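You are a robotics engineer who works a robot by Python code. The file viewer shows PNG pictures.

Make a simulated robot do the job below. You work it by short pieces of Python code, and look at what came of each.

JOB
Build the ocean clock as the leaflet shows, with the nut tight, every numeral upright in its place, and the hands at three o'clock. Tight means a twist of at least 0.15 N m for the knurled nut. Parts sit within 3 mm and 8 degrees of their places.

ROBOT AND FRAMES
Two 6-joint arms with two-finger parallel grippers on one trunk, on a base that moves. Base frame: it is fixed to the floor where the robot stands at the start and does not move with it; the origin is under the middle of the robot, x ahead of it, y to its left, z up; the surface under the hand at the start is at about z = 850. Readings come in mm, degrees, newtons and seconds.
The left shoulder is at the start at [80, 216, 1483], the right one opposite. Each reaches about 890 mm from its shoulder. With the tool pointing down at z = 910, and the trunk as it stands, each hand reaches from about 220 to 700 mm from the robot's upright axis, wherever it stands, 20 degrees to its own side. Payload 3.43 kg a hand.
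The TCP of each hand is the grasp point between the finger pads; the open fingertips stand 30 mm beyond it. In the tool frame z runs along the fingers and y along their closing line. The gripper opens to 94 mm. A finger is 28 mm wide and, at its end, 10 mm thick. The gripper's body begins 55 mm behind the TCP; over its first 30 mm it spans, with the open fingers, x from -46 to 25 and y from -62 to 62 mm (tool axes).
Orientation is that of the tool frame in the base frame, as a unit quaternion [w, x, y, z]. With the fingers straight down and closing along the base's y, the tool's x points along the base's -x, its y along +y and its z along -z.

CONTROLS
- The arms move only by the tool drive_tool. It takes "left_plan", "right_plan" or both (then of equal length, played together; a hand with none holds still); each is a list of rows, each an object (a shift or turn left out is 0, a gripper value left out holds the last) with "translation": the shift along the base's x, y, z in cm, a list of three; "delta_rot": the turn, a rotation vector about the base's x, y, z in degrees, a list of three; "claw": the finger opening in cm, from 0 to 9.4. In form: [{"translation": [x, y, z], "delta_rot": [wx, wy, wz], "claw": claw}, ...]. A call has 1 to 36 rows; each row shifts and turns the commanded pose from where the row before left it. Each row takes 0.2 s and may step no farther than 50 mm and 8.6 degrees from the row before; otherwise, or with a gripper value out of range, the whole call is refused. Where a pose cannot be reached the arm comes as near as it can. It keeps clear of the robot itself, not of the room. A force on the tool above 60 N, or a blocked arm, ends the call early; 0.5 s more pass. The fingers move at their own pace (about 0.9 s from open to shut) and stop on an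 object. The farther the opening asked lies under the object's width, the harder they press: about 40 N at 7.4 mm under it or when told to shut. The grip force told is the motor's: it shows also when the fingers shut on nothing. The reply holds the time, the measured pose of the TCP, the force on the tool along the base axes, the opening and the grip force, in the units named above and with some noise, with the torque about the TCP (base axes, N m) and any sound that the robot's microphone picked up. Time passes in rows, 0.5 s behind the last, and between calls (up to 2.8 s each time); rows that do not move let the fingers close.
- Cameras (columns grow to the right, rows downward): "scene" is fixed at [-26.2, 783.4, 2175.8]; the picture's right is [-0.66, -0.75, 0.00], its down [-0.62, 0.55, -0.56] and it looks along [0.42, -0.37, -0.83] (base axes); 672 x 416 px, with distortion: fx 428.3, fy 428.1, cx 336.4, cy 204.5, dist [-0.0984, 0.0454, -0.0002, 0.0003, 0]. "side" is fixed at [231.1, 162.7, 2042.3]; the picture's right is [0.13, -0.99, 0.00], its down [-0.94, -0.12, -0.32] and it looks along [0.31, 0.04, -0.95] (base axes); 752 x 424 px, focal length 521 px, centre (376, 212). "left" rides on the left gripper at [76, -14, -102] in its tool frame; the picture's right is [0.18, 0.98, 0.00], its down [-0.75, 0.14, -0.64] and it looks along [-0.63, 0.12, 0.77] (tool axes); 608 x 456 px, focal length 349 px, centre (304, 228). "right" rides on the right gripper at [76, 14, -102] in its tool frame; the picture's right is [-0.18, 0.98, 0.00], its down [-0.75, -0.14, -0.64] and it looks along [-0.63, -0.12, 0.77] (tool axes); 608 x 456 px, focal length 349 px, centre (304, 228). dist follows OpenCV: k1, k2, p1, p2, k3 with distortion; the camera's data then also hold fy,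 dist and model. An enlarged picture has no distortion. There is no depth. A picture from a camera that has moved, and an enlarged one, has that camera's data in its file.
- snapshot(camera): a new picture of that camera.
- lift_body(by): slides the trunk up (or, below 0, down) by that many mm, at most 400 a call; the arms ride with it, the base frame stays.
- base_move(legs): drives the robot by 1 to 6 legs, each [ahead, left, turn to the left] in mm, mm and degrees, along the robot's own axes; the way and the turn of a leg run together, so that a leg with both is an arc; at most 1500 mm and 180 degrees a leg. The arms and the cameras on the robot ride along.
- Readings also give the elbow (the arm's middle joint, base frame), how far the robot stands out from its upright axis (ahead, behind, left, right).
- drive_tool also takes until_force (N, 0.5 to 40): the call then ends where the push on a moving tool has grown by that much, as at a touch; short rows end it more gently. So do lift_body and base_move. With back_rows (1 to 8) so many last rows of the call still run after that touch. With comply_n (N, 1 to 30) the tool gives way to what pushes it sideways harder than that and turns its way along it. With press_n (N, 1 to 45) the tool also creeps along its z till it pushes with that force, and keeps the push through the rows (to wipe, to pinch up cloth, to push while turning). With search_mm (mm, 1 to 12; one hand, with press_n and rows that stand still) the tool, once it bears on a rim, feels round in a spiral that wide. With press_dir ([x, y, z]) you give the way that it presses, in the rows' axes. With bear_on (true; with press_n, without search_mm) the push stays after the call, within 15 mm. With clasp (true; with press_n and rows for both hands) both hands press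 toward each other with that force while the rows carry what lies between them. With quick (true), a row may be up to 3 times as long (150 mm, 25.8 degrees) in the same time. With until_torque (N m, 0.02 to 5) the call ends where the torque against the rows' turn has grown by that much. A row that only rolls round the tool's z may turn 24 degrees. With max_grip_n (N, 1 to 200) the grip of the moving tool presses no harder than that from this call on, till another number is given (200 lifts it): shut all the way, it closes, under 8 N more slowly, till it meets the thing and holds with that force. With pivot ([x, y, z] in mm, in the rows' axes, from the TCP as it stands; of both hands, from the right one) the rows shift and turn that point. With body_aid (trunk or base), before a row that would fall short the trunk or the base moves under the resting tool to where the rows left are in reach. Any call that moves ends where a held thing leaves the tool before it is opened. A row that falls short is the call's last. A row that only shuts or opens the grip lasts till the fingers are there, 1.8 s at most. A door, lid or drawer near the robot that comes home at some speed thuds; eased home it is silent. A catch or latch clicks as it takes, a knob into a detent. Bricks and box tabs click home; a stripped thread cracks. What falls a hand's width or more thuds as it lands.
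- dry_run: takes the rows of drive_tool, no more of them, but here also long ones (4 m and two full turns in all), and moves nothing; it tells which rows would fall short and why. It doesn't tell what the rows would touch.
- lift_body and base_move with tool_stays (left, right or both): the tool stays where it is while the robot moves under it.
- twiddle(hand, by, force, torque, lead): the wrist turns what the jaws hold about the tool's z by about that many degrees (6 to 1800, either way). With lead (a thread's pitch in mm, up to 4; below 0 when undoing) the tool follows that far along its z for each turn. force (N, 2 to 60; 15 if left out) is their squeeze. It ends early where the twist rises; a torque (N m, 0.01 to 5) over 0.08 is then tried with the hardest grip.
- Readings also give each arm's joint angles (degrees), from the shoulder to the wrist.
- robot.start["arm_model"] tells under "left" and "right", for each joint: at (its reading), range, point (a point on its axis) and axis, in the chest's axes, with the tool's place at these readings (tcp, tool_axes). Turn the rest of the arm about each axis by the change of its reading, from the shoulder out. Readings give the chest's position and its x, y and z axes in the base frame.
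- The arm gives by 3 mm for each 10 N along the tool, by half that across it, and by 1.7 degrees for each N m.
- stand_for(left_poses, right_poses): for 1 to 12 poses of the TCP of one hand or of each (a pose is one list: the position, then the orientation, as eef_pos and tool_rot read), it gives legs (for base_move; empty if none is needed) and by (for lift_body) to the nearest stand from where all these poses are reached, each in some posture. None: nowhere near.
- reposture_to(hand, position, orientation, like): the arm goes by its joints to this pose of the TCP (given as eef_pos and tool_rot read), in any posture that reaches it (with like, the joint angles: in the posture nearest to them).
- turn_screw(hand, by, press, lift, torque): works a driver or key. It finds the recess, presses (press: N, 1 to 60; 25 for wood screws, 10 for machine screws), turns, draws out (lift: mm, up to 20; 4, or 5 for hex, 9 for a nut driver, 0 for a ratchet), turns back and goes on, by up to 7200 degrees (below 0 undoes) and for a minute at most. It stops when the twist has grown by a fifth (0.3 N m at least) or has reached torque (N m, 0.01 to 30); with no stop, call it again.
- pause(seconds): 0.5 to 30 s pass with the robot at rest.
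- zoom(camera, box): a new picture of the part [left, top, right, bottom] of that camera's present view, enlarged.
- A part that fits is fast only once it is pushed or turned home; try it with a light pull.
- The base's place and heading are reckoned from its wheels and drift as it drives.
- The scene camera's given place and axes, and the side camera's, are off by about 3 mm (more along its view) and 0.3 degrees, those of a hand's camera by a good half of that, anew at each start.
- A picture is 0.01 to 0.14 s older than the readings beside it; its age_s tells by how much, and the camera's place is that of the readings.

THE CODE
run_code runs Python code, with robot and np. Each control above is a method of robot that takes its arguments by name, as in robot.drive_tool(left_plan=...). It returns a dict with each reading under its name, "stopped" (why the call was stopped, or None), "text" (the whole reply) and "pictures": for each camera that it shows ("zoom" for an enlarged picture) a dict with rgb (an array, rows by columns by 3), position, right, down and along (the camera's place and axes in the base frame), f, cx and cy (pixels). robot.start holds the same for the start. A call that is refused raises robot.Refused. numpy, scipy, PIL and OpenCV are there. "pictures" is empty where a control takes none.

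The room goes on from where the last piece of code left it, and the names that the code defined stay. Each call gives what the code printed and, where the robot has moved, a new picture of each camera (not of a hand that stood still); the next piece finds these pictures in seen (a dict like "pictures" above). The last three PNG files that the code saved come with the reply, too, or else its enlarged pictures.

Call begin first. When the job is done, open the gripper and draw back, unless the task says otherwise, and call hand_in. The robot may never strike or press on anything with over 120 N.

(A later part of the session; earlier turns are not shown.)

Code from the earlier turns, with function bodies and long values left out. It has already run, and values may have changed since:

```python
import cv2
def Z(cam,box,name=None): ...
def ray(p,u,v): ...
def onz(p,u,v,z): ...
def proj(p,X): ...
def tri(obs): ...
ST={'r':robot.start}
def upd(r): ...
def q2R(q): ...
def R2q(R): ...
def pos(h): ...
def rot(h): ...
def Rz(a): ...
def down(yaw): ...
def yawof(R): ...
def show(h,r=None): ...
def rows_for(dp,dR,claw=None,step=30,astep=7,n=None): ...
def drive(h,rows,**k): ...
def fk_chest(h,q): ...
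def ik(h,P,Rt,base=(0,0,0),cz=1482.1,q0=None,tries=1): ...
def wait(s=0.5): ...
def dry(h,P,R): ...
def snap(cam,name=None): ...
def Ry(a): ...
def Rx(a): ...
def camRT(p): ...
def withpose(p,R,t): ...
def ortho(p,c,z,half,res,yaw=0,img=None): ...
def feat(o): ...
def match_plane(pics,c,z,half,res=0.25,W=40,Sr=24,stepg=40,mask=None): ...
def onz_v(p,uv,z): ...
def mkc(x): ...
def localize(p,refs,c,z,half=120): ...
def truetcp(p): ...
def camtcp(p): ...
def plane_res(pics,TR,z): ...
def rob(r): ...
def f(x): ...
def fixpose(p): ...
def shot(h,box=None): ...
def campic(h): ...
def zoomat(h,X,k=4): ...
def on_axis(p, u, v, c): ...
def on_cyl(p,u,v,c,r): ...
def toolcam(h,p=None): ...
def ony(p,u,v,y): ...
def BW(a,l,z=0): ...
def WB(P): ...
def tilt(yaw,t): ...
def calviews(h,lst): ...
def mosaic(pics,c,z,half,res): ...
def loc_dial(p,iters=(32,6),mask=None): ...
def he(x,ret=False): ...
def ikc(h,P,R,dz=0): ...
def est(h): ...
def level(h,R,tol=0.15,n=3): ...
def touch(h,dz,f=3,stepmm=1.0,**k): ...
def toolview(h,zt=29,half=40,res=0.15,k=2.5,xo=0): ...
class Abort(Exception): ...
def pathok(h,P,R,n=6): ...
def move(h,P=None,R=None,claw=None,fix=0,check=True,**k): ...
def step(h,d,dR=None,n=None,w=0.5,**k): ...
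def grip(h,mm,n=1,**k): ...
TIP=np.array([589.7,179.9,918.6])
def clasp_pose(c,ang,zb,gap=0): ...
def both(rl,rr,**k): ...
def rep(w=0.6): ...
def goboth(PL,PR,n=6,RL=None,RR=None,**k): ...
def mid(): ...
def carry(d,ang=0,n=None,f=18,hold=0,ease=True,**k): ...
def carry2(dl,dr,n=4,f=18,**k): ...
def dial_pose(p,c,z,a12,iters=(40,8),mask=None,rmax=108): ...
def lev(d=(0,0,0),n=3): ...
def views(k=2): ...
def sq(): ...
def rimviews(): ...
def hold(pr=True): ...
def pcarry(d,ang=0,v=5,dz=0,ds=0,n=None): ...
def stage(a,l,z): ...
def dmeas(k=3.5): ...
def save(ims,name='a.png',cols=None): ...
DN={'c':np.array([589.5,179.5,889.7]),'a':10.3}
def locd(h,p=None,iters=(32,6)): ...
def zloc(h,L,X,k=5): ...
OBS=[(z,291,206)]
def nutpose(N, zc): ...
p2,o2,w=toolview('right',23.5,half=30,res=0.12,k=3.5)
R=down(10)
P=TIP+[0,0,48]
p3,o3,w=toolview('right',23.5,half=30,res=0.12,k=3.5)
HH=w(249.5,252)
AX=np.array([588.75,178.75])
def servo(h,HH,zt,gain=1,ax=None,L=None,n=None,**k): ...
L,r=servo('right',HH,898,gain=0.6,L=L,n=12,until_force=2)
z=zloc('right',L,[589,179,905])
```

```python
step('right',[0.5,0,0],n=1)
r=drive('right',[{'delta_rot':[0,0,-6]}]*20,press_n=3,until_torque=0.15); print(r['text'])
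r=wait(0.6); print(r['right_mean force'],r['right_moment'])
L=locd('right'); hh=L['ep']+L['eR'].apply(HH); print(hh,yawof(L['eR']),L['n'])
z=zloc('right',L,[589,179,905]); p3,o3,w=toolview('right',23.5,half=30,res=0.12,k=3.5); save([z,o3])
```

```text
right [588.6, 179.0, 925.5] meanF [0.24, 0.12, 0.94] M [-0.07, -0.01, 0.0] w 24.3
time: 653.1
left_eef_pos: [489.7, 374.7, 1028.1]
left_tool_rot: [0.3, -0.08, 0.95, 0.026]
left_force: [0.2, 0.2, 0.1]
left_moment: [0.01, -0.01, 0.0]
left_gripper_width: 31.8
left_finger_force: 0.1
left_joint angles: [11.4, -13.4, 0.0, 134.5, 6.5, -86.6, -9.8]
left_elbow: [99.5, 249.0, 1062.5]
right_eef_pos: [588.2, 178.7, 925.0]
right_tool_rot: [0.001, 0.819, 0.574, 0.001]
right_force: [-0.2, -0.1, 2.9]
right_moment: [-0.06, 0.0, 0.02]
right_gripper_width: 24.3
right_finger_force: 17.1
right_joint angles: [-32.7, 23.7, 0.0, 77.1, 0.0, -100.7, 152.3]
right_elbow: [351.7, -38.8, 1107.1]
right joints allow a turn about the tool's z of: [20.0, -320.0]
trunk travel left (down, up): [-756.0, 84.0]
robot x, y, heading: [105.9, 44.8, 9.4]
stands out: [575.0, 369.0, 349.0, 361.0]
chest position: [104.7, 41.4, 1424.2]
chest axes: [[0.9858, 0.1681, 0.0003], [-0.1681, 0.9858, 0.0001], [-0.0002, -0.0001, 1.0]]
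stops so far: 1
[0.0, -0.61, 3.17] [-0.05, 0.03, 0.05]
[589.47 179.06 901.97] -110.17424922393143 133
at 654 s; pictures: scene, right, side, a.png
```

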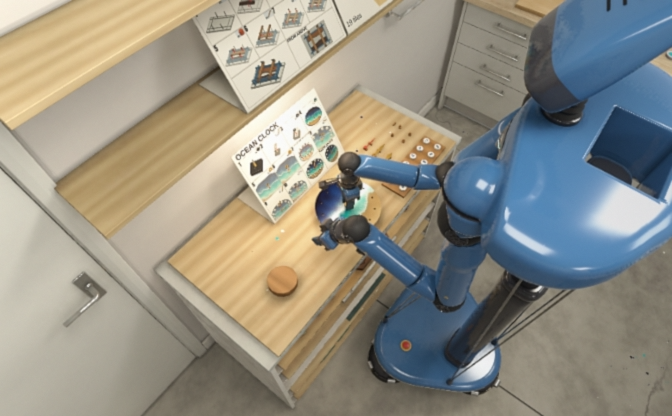

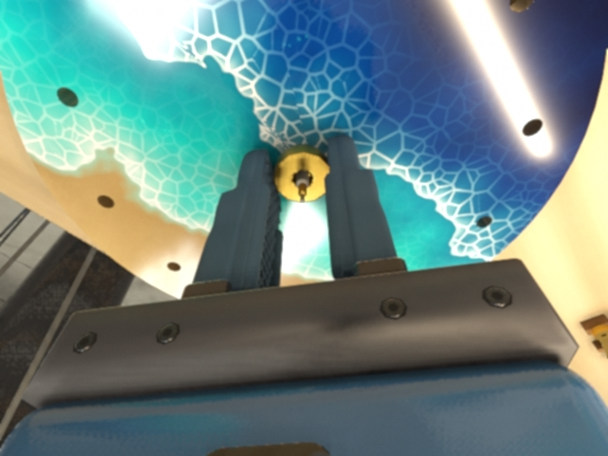

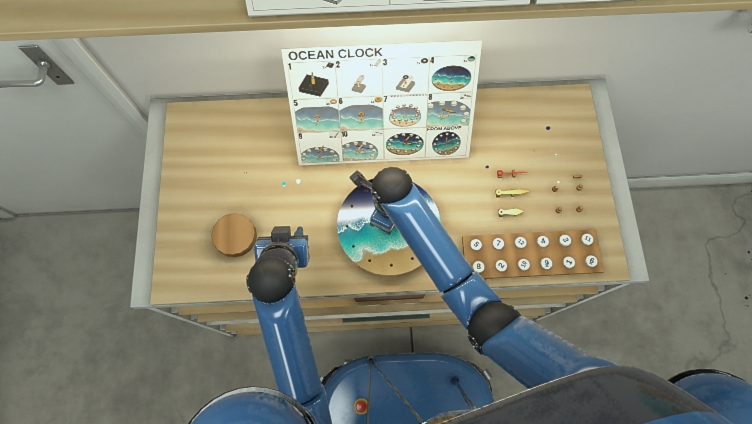

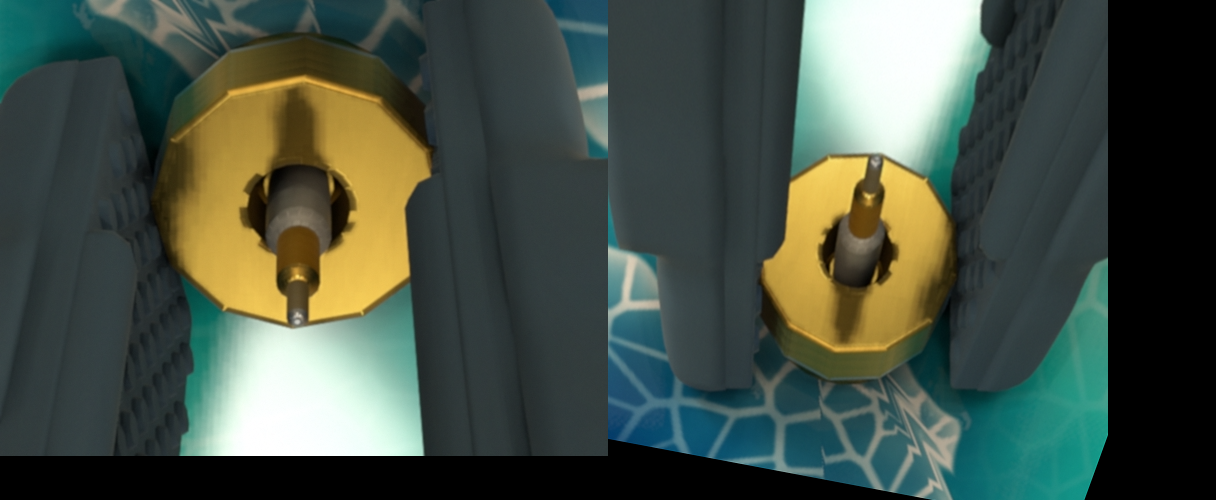

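```python
step('right',[0,0,1.0],n=1); step('right',[0,0,0.8],n=1)
L=locd('right'); hh=L['ep']+L['eR'].apply(HH); print(hh)
z=zloc('right',L,[589,179,905]); print(onz(z,297,320,918.6)); save([z])
```

```text
right [588.2, 178.7, 925.0] meanF [0.01, -0.15, 1.36] M [0.0, -0.01, 0.0] w 24.3
right [588.2, 178.7, 925.3] meanF [-0.09, -0.08, -0.91] M [-0.02, 0.0, 0.01] w 24.3
[589.48 179.05 902.3 ]
[589.84 179.5  918.6 ]
at 655 s; pictures: scene, side, a.png
```

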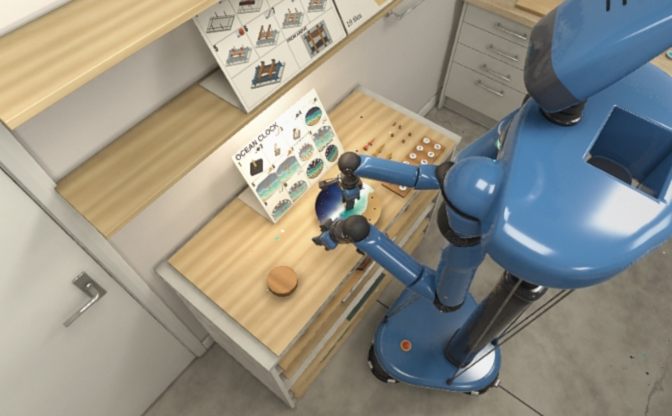

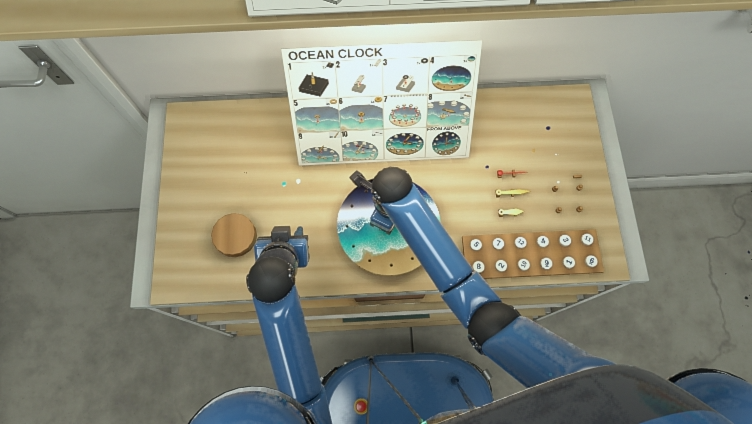

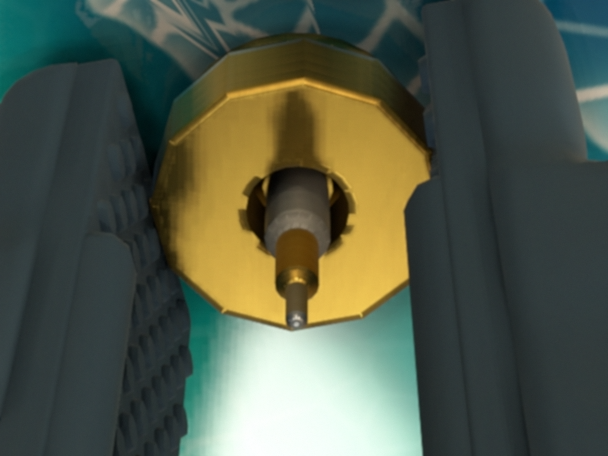

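```python
grip('right',33)
drive('right',[{'delta_rot':[0,0,15]}]*8); wait(0.5); show('right')
L=locd('right'); print(L['ep'])
z0=zloc('right',L,[589,179,905])
r=upd(robot.twiddle(hand='right',by=720,force=15,torque=0.2,lead=1.0)); print(r['text']); wait(0.5)
L=locd('right'); print(L['ep'],yawof(L['eR']))
z=zloc('right',L,[589,179,905]); save([z0,z])
```

```text
grip right 33.2 0.1 [-0.18, 0.22, -0.21] [-0.02, 0.02, -0.02]
right t 659.3 pos [588.8, 178.7, 925.1] yaw 10.10 z [-0.0, 0.002, -1.0] F [-0.8, -0.2, -0.2] M [0.0, 0.02, -0.02] w 33.2 ff 0.0 J [-32.6, 23.7, 0.0, 77.2, 0.1, -100.7, 32.2] stop None
[589.72 178.55 925.61]
time: 710.2
left_eef_pos: [490.0, 374.8, 1027.9]
left_tool_rot: [0.3, -0.08, 0.95, 0.025]
left_force: [-1.0, 0.8, -0.5]
left_mean force: [-0.01, -0.05, 0.03]
left_moment: [0.02, 0.03, -0.03]
left_gripper_width: 31.8
left_finger_force: 0.1
left_joint angles: [11.4, -13.4, 0.0, 134.5, 6.5, -86.6, -9.8]
left_elbow: [104.6, 249.9, 1063.1]
right_eef_pos: [588.9, 177.9, 924.0]
right_tool_rot: [0.003, -0.082, 0.997, 0.002]
right_force: [0.0, -0.4, -0.2]
right_mean force: [-0.1, -0.21, -0.12]
right_moment: [0.03, -0.01, 0.0]
right_gripper_width: 36.7
right_finger_force: 0.0
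right_joint angles: [-32.7, 23.5, 0.0, 77.1, 0.0, -100.2, 33.0]
right_elbow: [351.9, -37.1, 1108.0]
trunk travel left (down, up): [-756.0, 84.0]
robot x, y, heading: [105.9, 44.8, 9.4]
stands out: [552.0, 369.0, 349.0, 361.0]
chest position: [105.2, 40.6, 1423.9]
chest axes: [[0.9858, 0.1681, -0.0001], [-0.1681, 0.9858, -0.0001], [0.0001, 0.0001, 1.0]]
stops so far: 1
fingers rolled: 720.0
strokes: 6
[589.36 178.76 923.69] 9.410457226513222
at 711 s; pictures: scene, right, side, a.png
```

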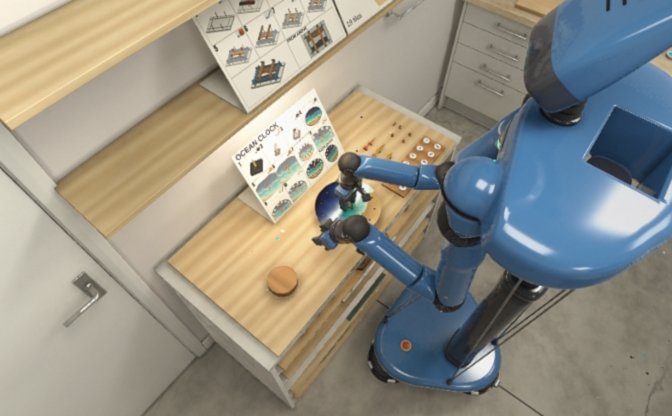

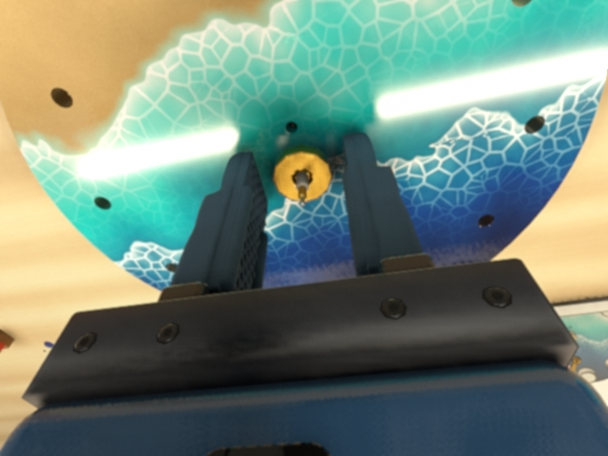

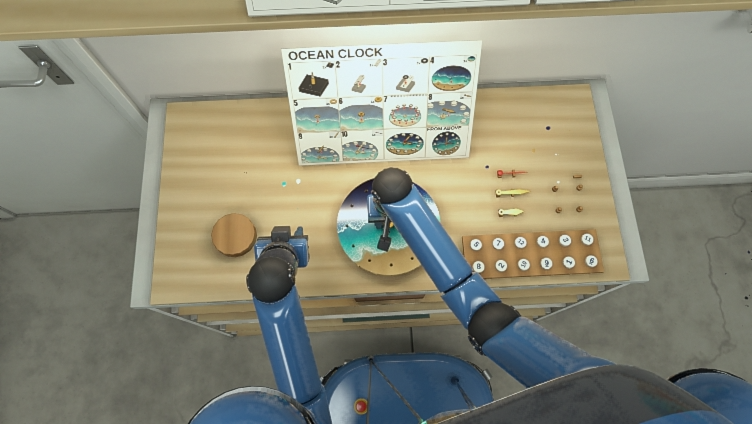

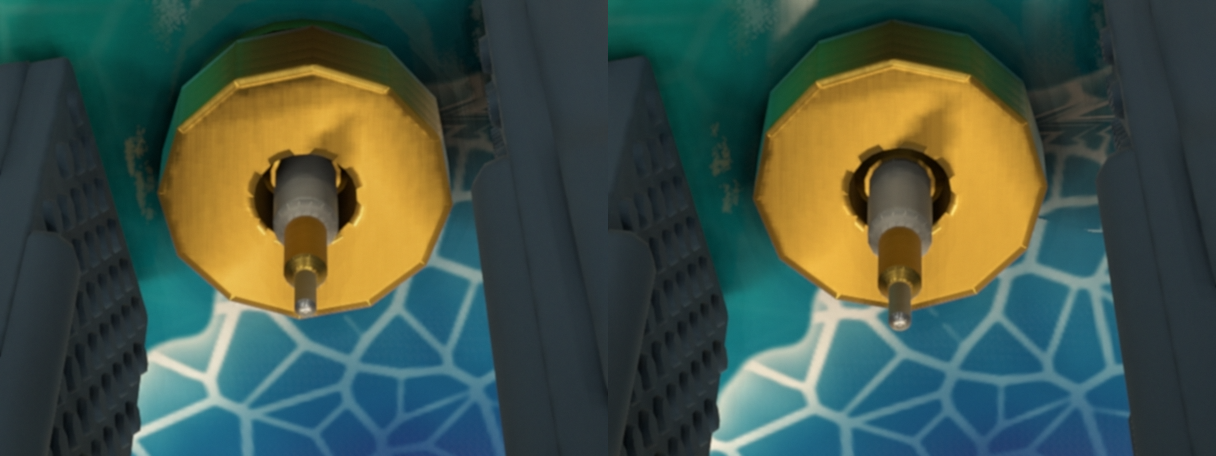

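```python
AX=np.array([589.2,179.0])
print(on_axis(z0,305,196,AX),on_axis(z,292,190.5,AX),on_axis(z0,305,307,AX),on_axis(z,292,322,AX))
r=upd(robot.twiddle(hand='right',by=900,force=15,torque=0.23,lead=1.0)); print(r['text']); wait(0.5)
L=locd('right'); print(L['ep'],yawof(L['eR']),yawof(L['rR']))
z=zloc('right',L,[589,179,905]); save([z])
```

```text
(np.float64(901.8100179442506), np.float64(0.04987070529915434)) (np.float64(899.4091456195221), np.float64(0.12830274990752752)) (np.float64(917.6773943579805), np.float64(0.02149505808870024)) (np.float64(917.8830478999187), np.float64(0.10037594065527881))
time: 744.4
left_eef_pos: [490.1, 374.8, 1027.8]
left_tool_rot: [0.3, -0.08, 0.95, 0.025]
left_force: [0.4, -0.1, -0.8]
left_mean force: [-0.08, -0.12, -0.09]
left_moment: [0.0, 0.0, 0.02]
left_gripper_width: 31.8
left_finger_force: 0.0
left_joint angles: [11.4, -13.4, 0.0, 134.5, 6.5, -86.6, -9.8]
left_elbow: [104.6, 249.9, 1063.1]
right_eef_pos: [589.0, 179.6, 921.4]
right_tool_rot: [-0.001, 0.18, 0.984, 0.005]
right_force: [0.6, -0.1, 0.1]
right_mean force: [-0.11, 0.27, 0.16]
right_moment: [-0.02, -0.04, -0.02]
right_gripper_width: 36.3
right_finger_force: 0.0
right_joint angles: [-32.5, 23.7, 0.0, 76.7, 0.4, -100.0, 63.0]
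right_elbow: [350.8, -38.2, 1105.5]
trunk travel left (down, up): [-756.0, 84.0]
robot x, y, heading: [105.9, 44.8, 9.4]
stands out: [553.0, 369.0, 349.0, 361.0]
chest position: [105.2, 40.7, 1423.9]
chest axes: [[0.9858, 0.1681, -0.0002], [-0.1681, 0.9858, -0.0001], [0.0002, 0.0001, 1.0]]
stops so far: 1
fingers rolled: 232.0
strokes: 5
stopped: the twist at the wrist rose to the torque asked for
[589.33 178.68 922.73] -19.773774990594887 -20.70308716587237
at 745 s; pictures: scene, right, side, a.png
```

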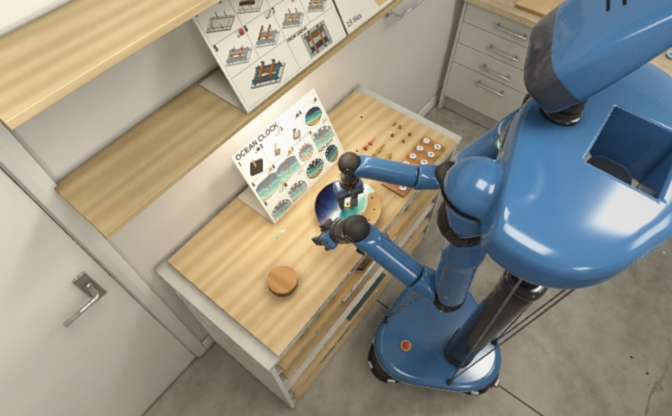

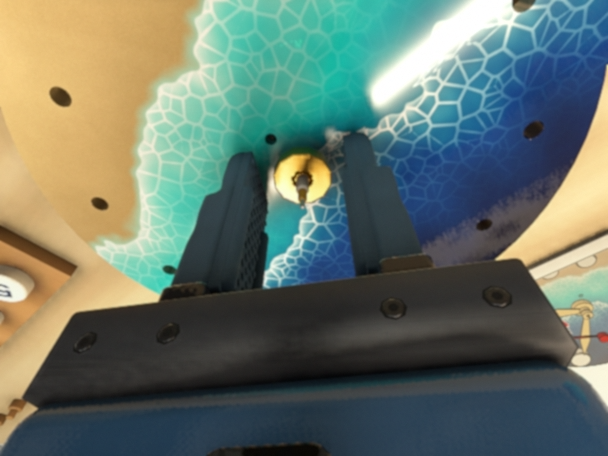

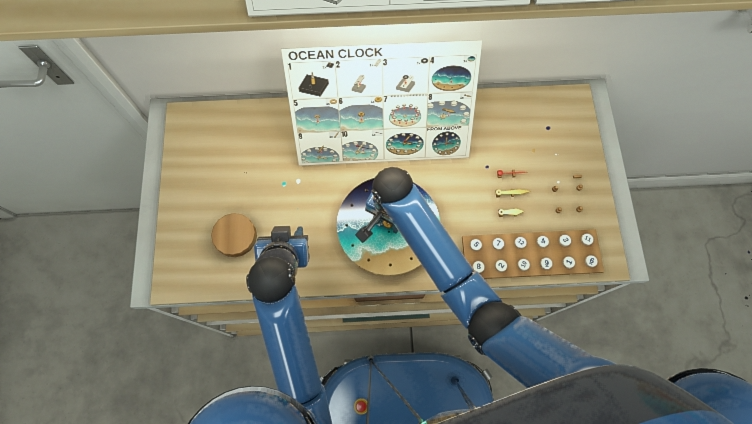

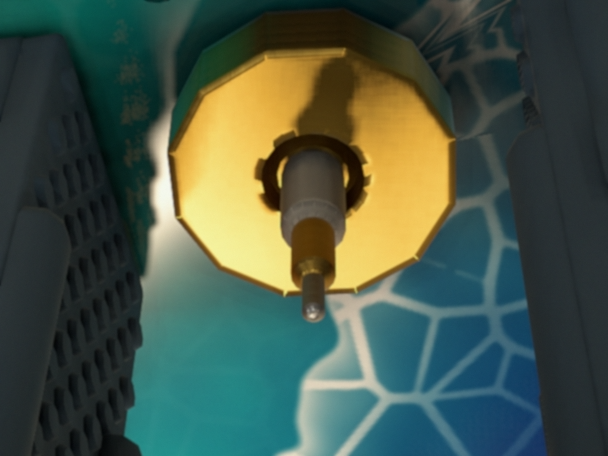

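```python
print(on_axis(z,313,176,AX))
def nutangle(L=None):
    L=L or locd('right'); z=zloc('right',L,[589,179,899],4)
    o,w=ortho(z,AX,898.8,16,0.06,yaw=yawof(L['eR'])); return o,L
o,L=nutangle(); save([o]); print(yawof(L['eR']))
```

```text
(np.float64(899.4530480328505), np.float64(0.01544460875093331))
-19.77391083952309
at 745 s; pictures: a.png
```

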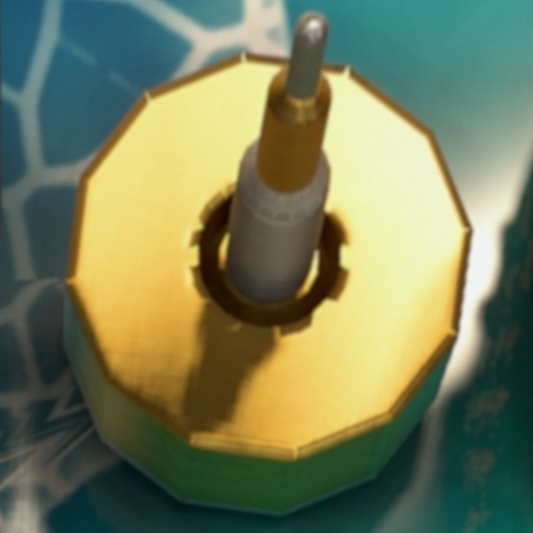

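```python
drive('right',[{'delta_rot':[0,0,-6.6]}]); wait(0.5)
L=locd('right'); print(L['ep'])
def meanM(h,n=5):
    return np.mean([wait(0.5)[h+'_moment'] for i in range(n)],0)
m0=meanM('right'); print('free',m0)
drive('right',[{'claw':0}],max_grip_n=40); grip('right',0,n=2)
print('held',meanM('right'))
for i in range(10):
    r=drive('right',[{'delta_rot':[0,0,-0.8]}]); m=meanM('right',4); print(i,m,yawof(rot('right')),ST['r']['right_mean force'],ST['r']['right_gripper_width'],[l for l in r['text'].split('\n') if 'sound' in l or 'heard' in l])
    if m[2]-m0[2]>0.2: break
```

```text
[589.51 178.83 923.26]
free [ 0.02 -0.01  0.01]
grip right 22.6 39.7 [-1.05, -0.99, 0.37] [-0.02, -0.01, 0.02]
held [ 0.01 -0.01 -0.01]
0 [-0.03 -0.06  0.11] -28.12874876947252 [1.98, -1.22, 1.13] 22.6 []
1 [0.01 0.   0.13] -28.822690869453822 [-0.46, -0.47, 0.79] 22.6 []
2 [-0.02  0.02  0.08] -29.656670365691646 [-0.49, -1.09, -0.32] 22.6 []
3 [0.01 0.01 0.1 ] -30.380102791030993 [-1.26, -0.45, -0.25] 22.6 []
4 [0.01 0.01 0.15] -31.214336159747276 [-0.92, -0.28, 0.89] 22.6 []
5 [-0.03 -0.05  0.09] -32.04870591749133 [1.33, -1.8, 0.94] 22.6 []
6 [-0.01 -0.02  0.15] -32.74038097761548 [2.19, -2.01, 1.13] 22.6 []
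7 [-0.02  0.    0.11] -33.464286443607755 [-0.35, -0.29, 0.86] 22.6 []
8 [-0.01 -0.01  0.12] -34.44150684059776 [-0.49, -0.58, 1.09] 22.6 []
9 [-0.    0.01  0.13] -35.16610584333339 [0.11, 0.03, 0.64] 22.6 []
at 777 s; pictures: scene, right, side
```

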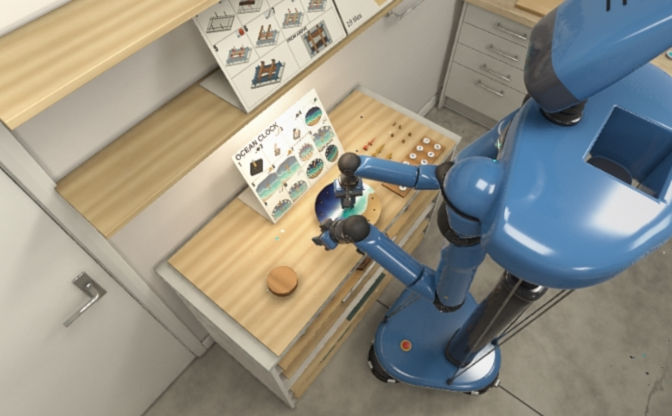

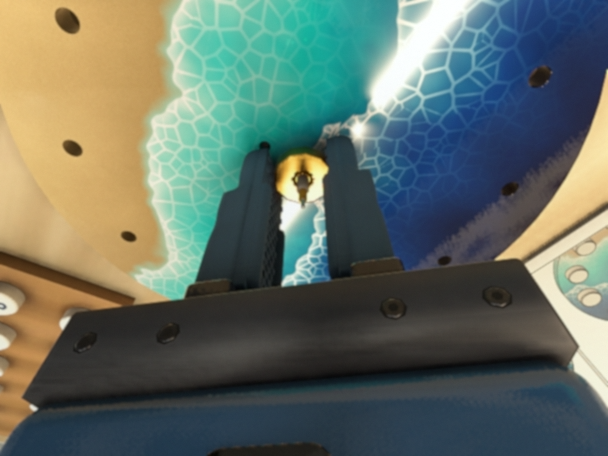

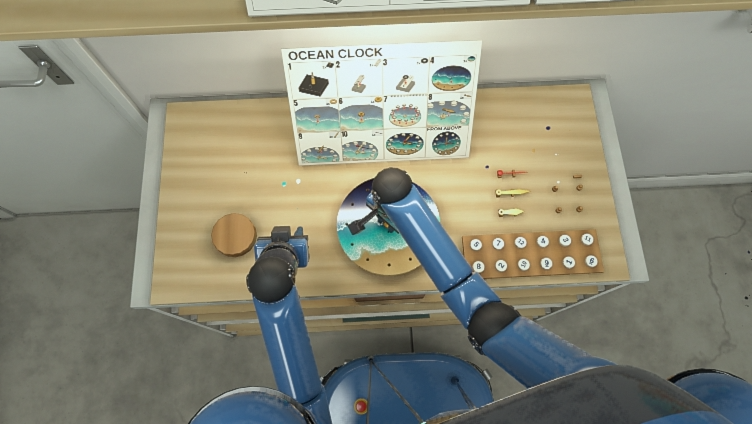

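```python
def sounds(r): return [l for l in r['text'].split('\n') if any(k in l.lower() for k in ('sound','heard','click','crack','thud'))]
def dialang():
    ps=zoomat('side',[588,180,890],3.5); D=dial_pose(ps,[588,180],890,10); return D
print(dialang()); o0,L=nutangle()
for i in range(6):
    r=drive('right',[{'delta_rot':[0,0,-1.0]}]*4); m=meanM('right',4); print(i,r['right_moment'],m,'%.1f'%yawof(rot('right')),ST['r']['right_mean force'],ST['r']['right_gripper_width'],sounds(r))
    if m[2]-m0[2]>0.2: break
print(dialang()); o,L=nutangle(); save([o0,o])
```

```text
(array([588.14, 180.21]), np.float64(7.798716397088833), np.float64(1.014458073368276), 92)
0 [-0.03, 0.01, 0.33] [ 0.   -0.    0.13] -39.2 [0.0, -0.7, 0.65] 22.6 []
1 [-0.01, 0.03, 0.29] [-0.   -0.01  0.14] -43.2 [-0.48, -0.56, 0.76] 22.6 []
2 [0.0, 0.0, 0.37] [ 0.02 -0.01  0.14] -47.3 [0.07, -0.16, 0.47] 22.6 []
3 [-0.05, 0.0, 0.22] [-0.02  0.01  0.16] -51.2 [-2.11, -2.2, 0.81] 22.6 []
4 [0.02, -0.01, 0.35] [ 0.03 -0.    0.15] -55.3 [-2.79, 1.84, 0.26] 22.6 []
5 [0.01, -0.04, 0.33] [-0.03 -0.01  0.08] -59.1 [-1.09, -0.58, 0.08] 22.6 []
(array([588.19, 180.05]), np.float64(5.092455894272399), np.float64(1.014786456694759), 114)
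at 803 s; pictures: scene, right, side, a.png
```

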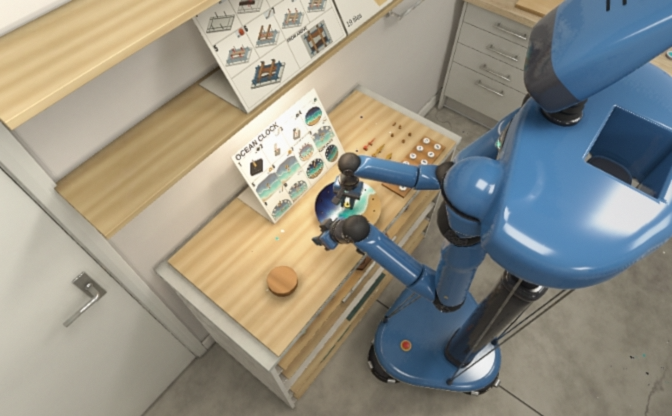

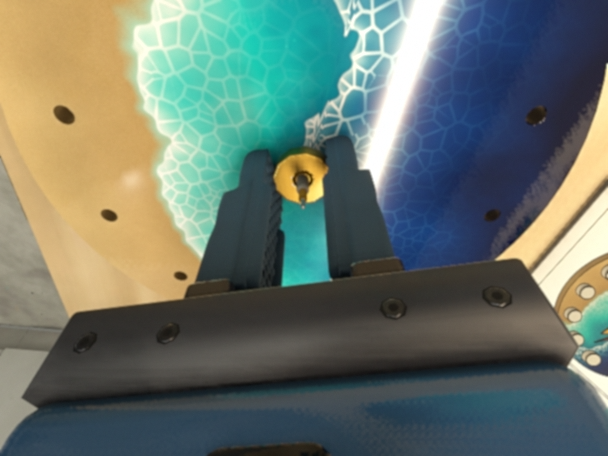

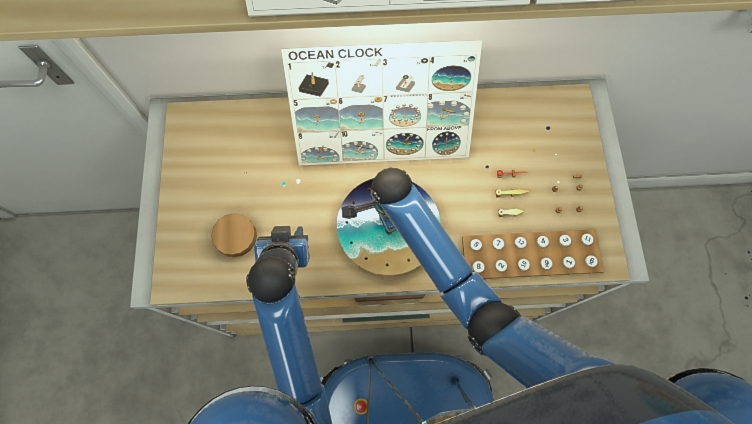

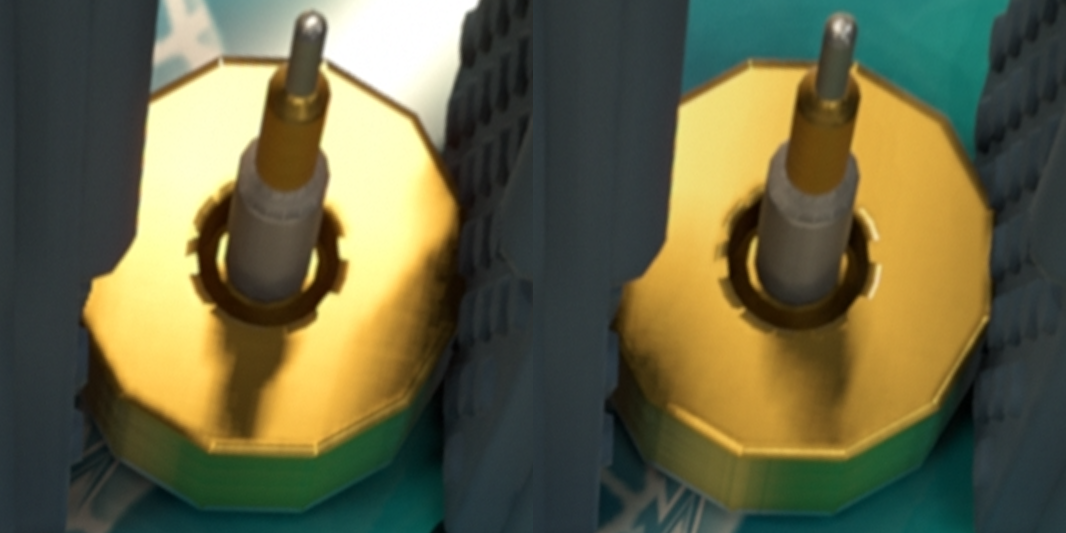

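```python
print([wait(0.5)['right_moment'][2] for i in range(6)])
r=drive('right',[{'delta_rot':[0,0,-1.0]}]*2); t0=r['time']; out=[(0,r['right_moment'][2])]
for i in range(14):
    r=wait(0.5); out.append((round(r['time']-t0,1),r['right_moment'][2]))
print(out); print(dialang())
grip('right',34); wait(1); print(dialang())
move('right',pos('right')+[0,0,40],down(-30))
move('right',BW(600,-130,965),down(10)); print(dialang())
ps=zoomat('side',[580,178,890],6); save([cv2.resize(ps['rgb'][130:300,290:460],None,fx=4,fy=4,interpolation=cv2.INTER_CUBIC)])
```

```text
[0.09, 0.08, 0.11, 0.08, 0.08, 0.1]
[(0, 0.39), (0.7, 0.12), (1.5, 0.12), (2.2, 0.1), (2.9, 0.08), (3.7, 0.07), (4.4, 0.09), (5.1, 0.11), (5.8, 0.11), (6.6, 0.06), (7.3, 0.06), (8.1, 0.06), (8.8, 0.09), (9.5, 0.06), (10.2, 0.14)]
(array([588.21, 179.84]), np.float64(4.543637909867087), np.float64(1.0147190757367257), 113)
grip right 33.5 0.0 [0.04, -0.16, 0.26] [-0.01, -0.02, -0.01]
(array([588.21, 179.84]), np.float64(4.483891670683546), np.float64(1.0147333080429632), 114)
right t 829.5 pos [588.1, 179.1, 962.6] yaw -29.91 z [0.003, 0.005, -1.0] F [0.3, 0.0, -0.3] M [0.01, 0.0, 0.02] w 33.5 ff 0.1 J [-32.7, 24.4, 0.0, 82.9, 0.1, -106.8, 72.3] stop None
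right t 832.7 pos [614.2, -25.5, 966.5] yaw 9.76 z [-0.0, 0.002, -1.0] F [-0.1, 0.4, -0.3] M [0.02, 0.02, -0.01] w 33.5 ff 0.0 J [-9.0, 11.7, 0.0, 102.1, 0.0, -113.8, 8.9] stop None
(array([588.21, 179.89]), np.float64(4.5112638408586285), np.float64(1.0139551464255618), 205)
at 833 s; pictures: scene, right, side, a.png
```

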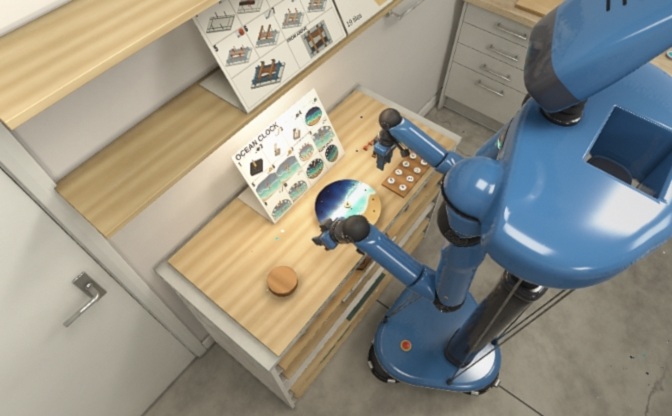

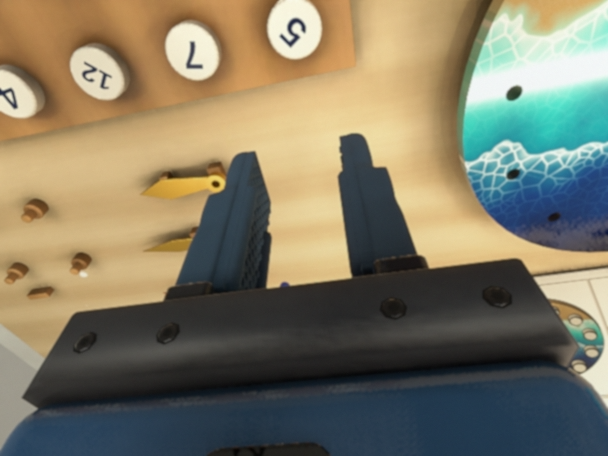

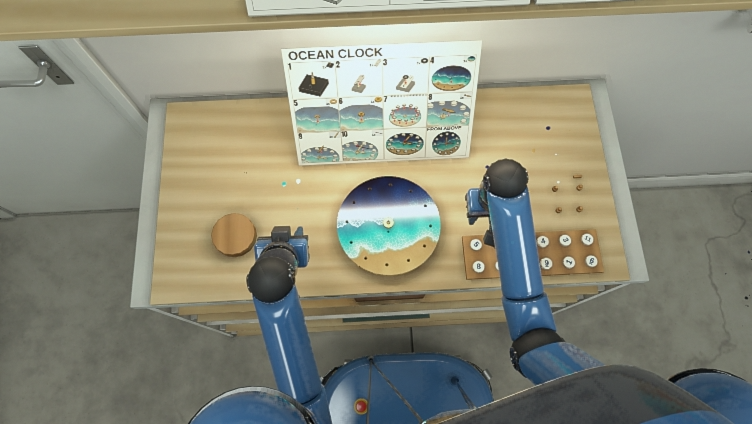

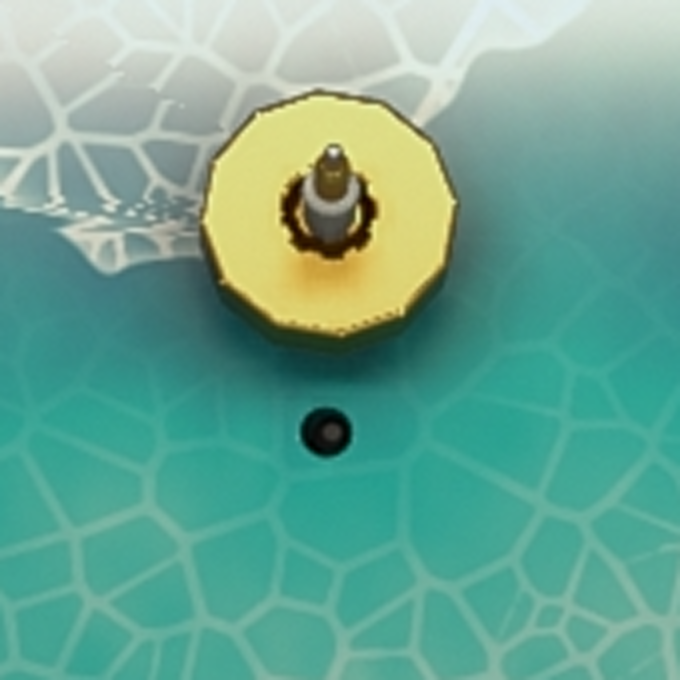

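```python
DN['a']=4.5; DN['c']=np.array([589.3,178.9,891.0])
move('left',BW(540,380,1030),tilt(10,35),verbose=False)
VS=[]
move('right',[589,179,965],down(10),claw=80,verbose=False)
for yaw in (4.5,94.5,-85.5):
    move('right',np.array([589,179,960.])-Rz(yaw).apply([5,0,0]),down(yaw),verbose=False)
    L=locd('right'); z=zloc('right',L,[580,178,900],5); VS.append(z); print(L['n'],L['e'],L['ep']-L['rp'],yawof(L['eR'])-yawof(L['rR']))
ims=[]
for z in VS:
    o,w=ortho(z,DN['c'][:2]+Rz(4.5).apply([-18.6,0,0])[:2],889,6,0.04,yaw=4.5); ims.append(o)
save(VS+ims,cols=3)
```

```text
112 0.028168238757558584 [-0.04  0.1  -0.69] -0.04766907501149653
83 0.04472085402855441 [-0.44 -0.26 -0.97] -0.006938833454796622
180 0.02939554512543907 [-0.09  0.71 -1.98] -7.245633796060247e-05
at 850 s; pictures: scene, right, left, side, a.png
```

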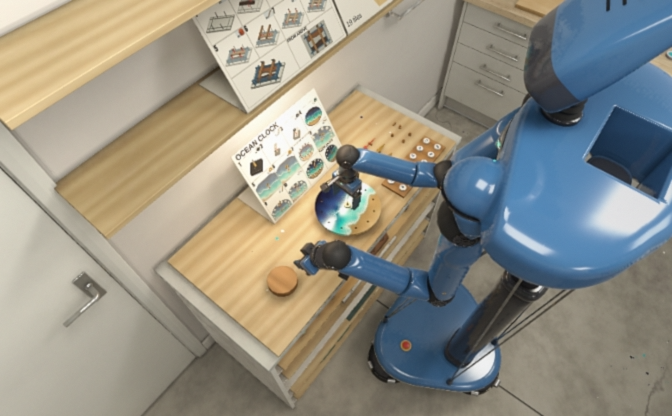

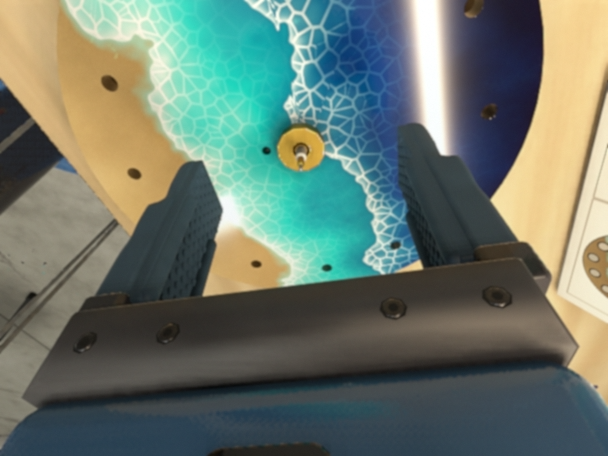

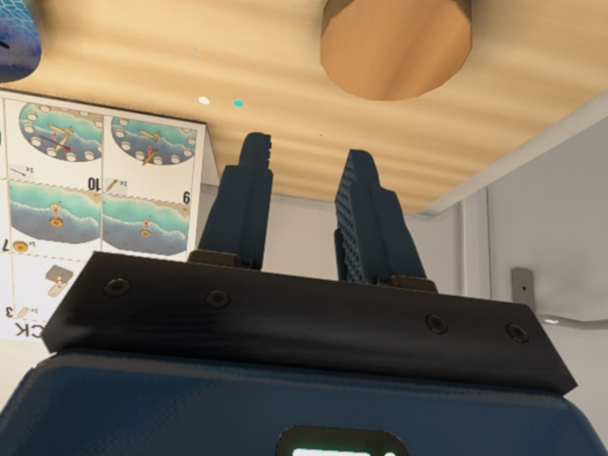

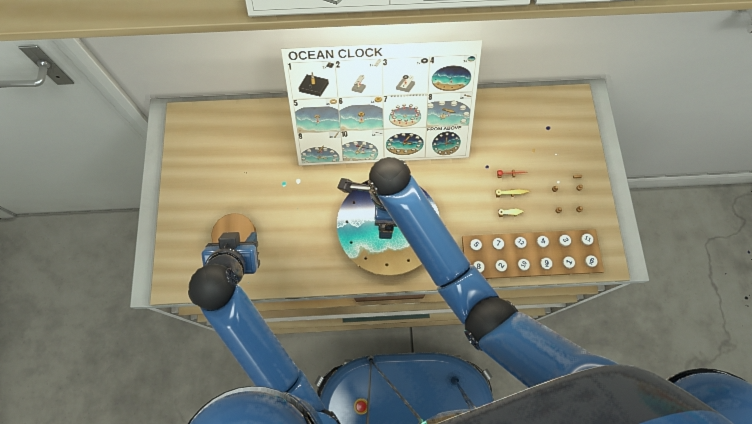

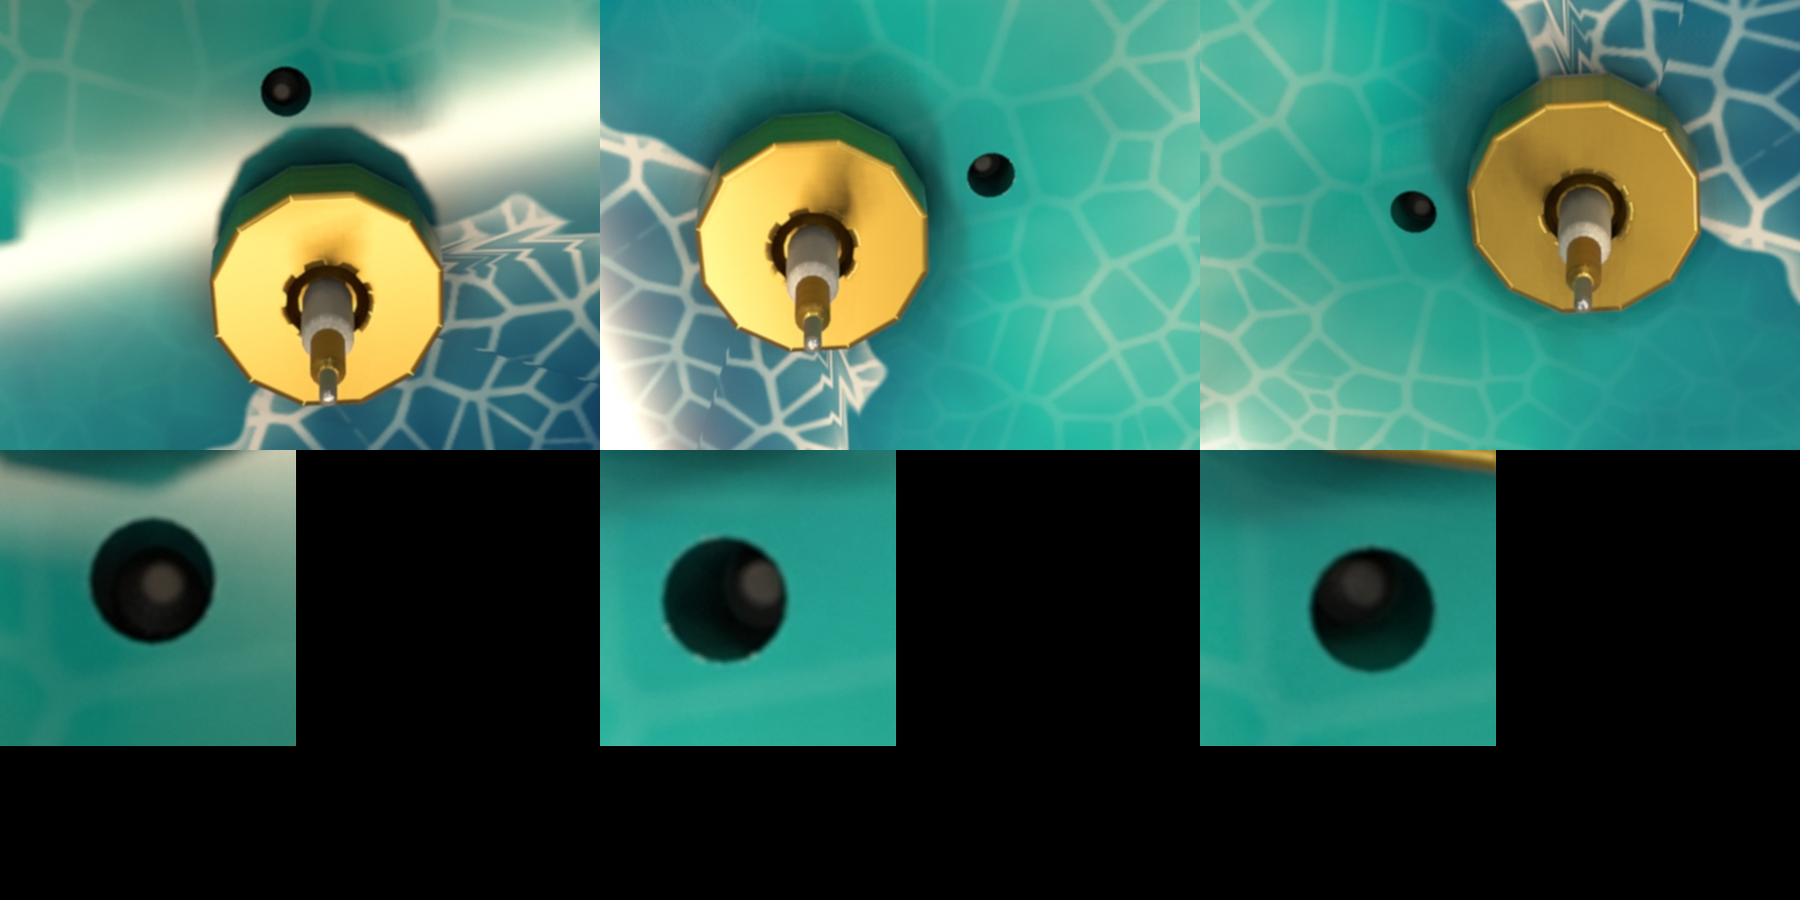

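```python
k=1824/1800
def px(i,u,v): return (VS[i],u*k-608*i,v*k)
TIP2,e=tri([px(0,328.5,396),px(1,812.5,343),px(2,1582,305)]); print('tip',TIP2,e)
PIN2,e=tri([px(0,281.5,91.5),px(1,983,163.5),px(2,1422.5,208)]); print('pin',PIN2,e)
PH,e=tri([px(0,286,91),px(1,991,174.5),px(2,1413.5,211.5)]); print('pinhole',PH,e)
NT,e=tri([px(0,327.5,298.5),px(1,812.5,246),px(2,1584.5,207)]); print('nut top',NT,e)
print('movement dir',np.degrees(np.arctan2(*(NT-PIN2)[1::-1])),np.degrees(np.arctan2(*(TIP2-PIN2)[1::-1])),'dial dir',np.degrees(np.arctan2(*(DN['c']-PH)[1::-1])))
```

```text
tip [589.82 179.69 918.04] [0.0700092582822949, 0.07449669448445818, 0.06731895698977747]
pin [571.41 176.89 889.07] [0.04616919692658579, 0.024581335756615853, 0.04885213662312314]
pinhole [570.72 177.44 890.82] [0.016342845046451906, 0.013902693685781628, 0.013620658277307992]
nut top [589.84 179.74 898.26] [0.032508407552037384, 0.07038708616112, 0.04132212949825669]
movement dir 8.7708066049436 8.644988431857238 dial dir 4.501407330837003
at 850 s; pictures: none, as the robot has not moved
```

```python
move('right',[589.8,179.7,950],down(4.5),claw=94); level('right',down(4.5))
def pinview():
    L=locd('right'); z=zloc('right',L,[580,178,895],5)
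    o,w=ortho(z,DN['c'][:2]+Rz(DN['a']).apply([-18.6,0,0])[:2],889.1,6,0.04,yaw=DN['a']); return L,z,o
move('right',[589.8,179.7,928],down(4.5),verbose=False)
touch('right',12,3)
step('right',[0,0,-3.5],n=3)
L,z,o=pinview(); ims=[z]; print(yawof(L['eR']),yawof(L['rR']),dialang())
for i in range(4):
    r=drive('right',[{'delta_rot':[0,0,0.5]}]*2); M=r['right_moment']; r2=wait(0.5)
    L=locd('right'); da=yawof(L['rR'])-yawof(L['eR']); print(M,r2['right_moment'],r2['right_mean force'],'tool %.2f dial %.2f'%(yawof(L['rR']),DN['a']+da),sounds(r))
    if abs(M[2])>0.8: break
L,z,o=pinview(); save(ims+[z,o]); print(dialang())
```

```text
right t 854.8 pos [587.5, 182.2, 949.2] yaw 4.59 z [0.002, 0.002, -1.0] F [-0.5, 0.2, 0.8] M [0.02, -0.01, 0.01] w 93.9 ff 0.1 J [-32.9, 24.4, 0.0, 80.3, 0.0, -104.7, 38.1] stop None
touch: stopped in row 9 (right hand): the force on the tool changed by as much as was asked; the commanded pose now lies on the row's line, as far along as the tool got | pos [589.9, 177.6, 921.7] meanF [-0.44, -0.59, 1.03] M [-0.03, 0.04, 0.01]
right [589.9, 177.6, 921.7] meanF [-0.86, -1.26, 7.64] M [-0.07, 0.11, -0.04] w 93.9
4.4945008815584 4.6311815223517705 (array([588.17, 179.85]), np.float64(4.500236104288637), np.float64(1.0145409537278833), 89)
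[-0.07, 0.06, -0.33] [-0.07, 0.09, -0.23] [-0.58, -1.01, 7.02] tool 5.22 dial 4.58 []
[-0.12, -0.05, -0.21] [-0.06, 0.04, -0.16] [-0.84, -0.82, 7.1] tool 5.91 dial 4.72 []
[0.04, 0.06, 0.01] [-0.04, 0.06, -0.29] [-0.35, -0.46, 7.42] tool 6.83 dial 4.92 []
[-0.46, 0.04, -0.25] [-0.06, 0.07, -0.07] [-0.59, -0.49, 7.28] tool 8.39 dial 4.91 []
(array([588.23, 179.91]), np.float64(4.850742987151173), np.float64(1.0143323871499188), 85)
at 865 s; pictures: scene, right, side, a.png
```

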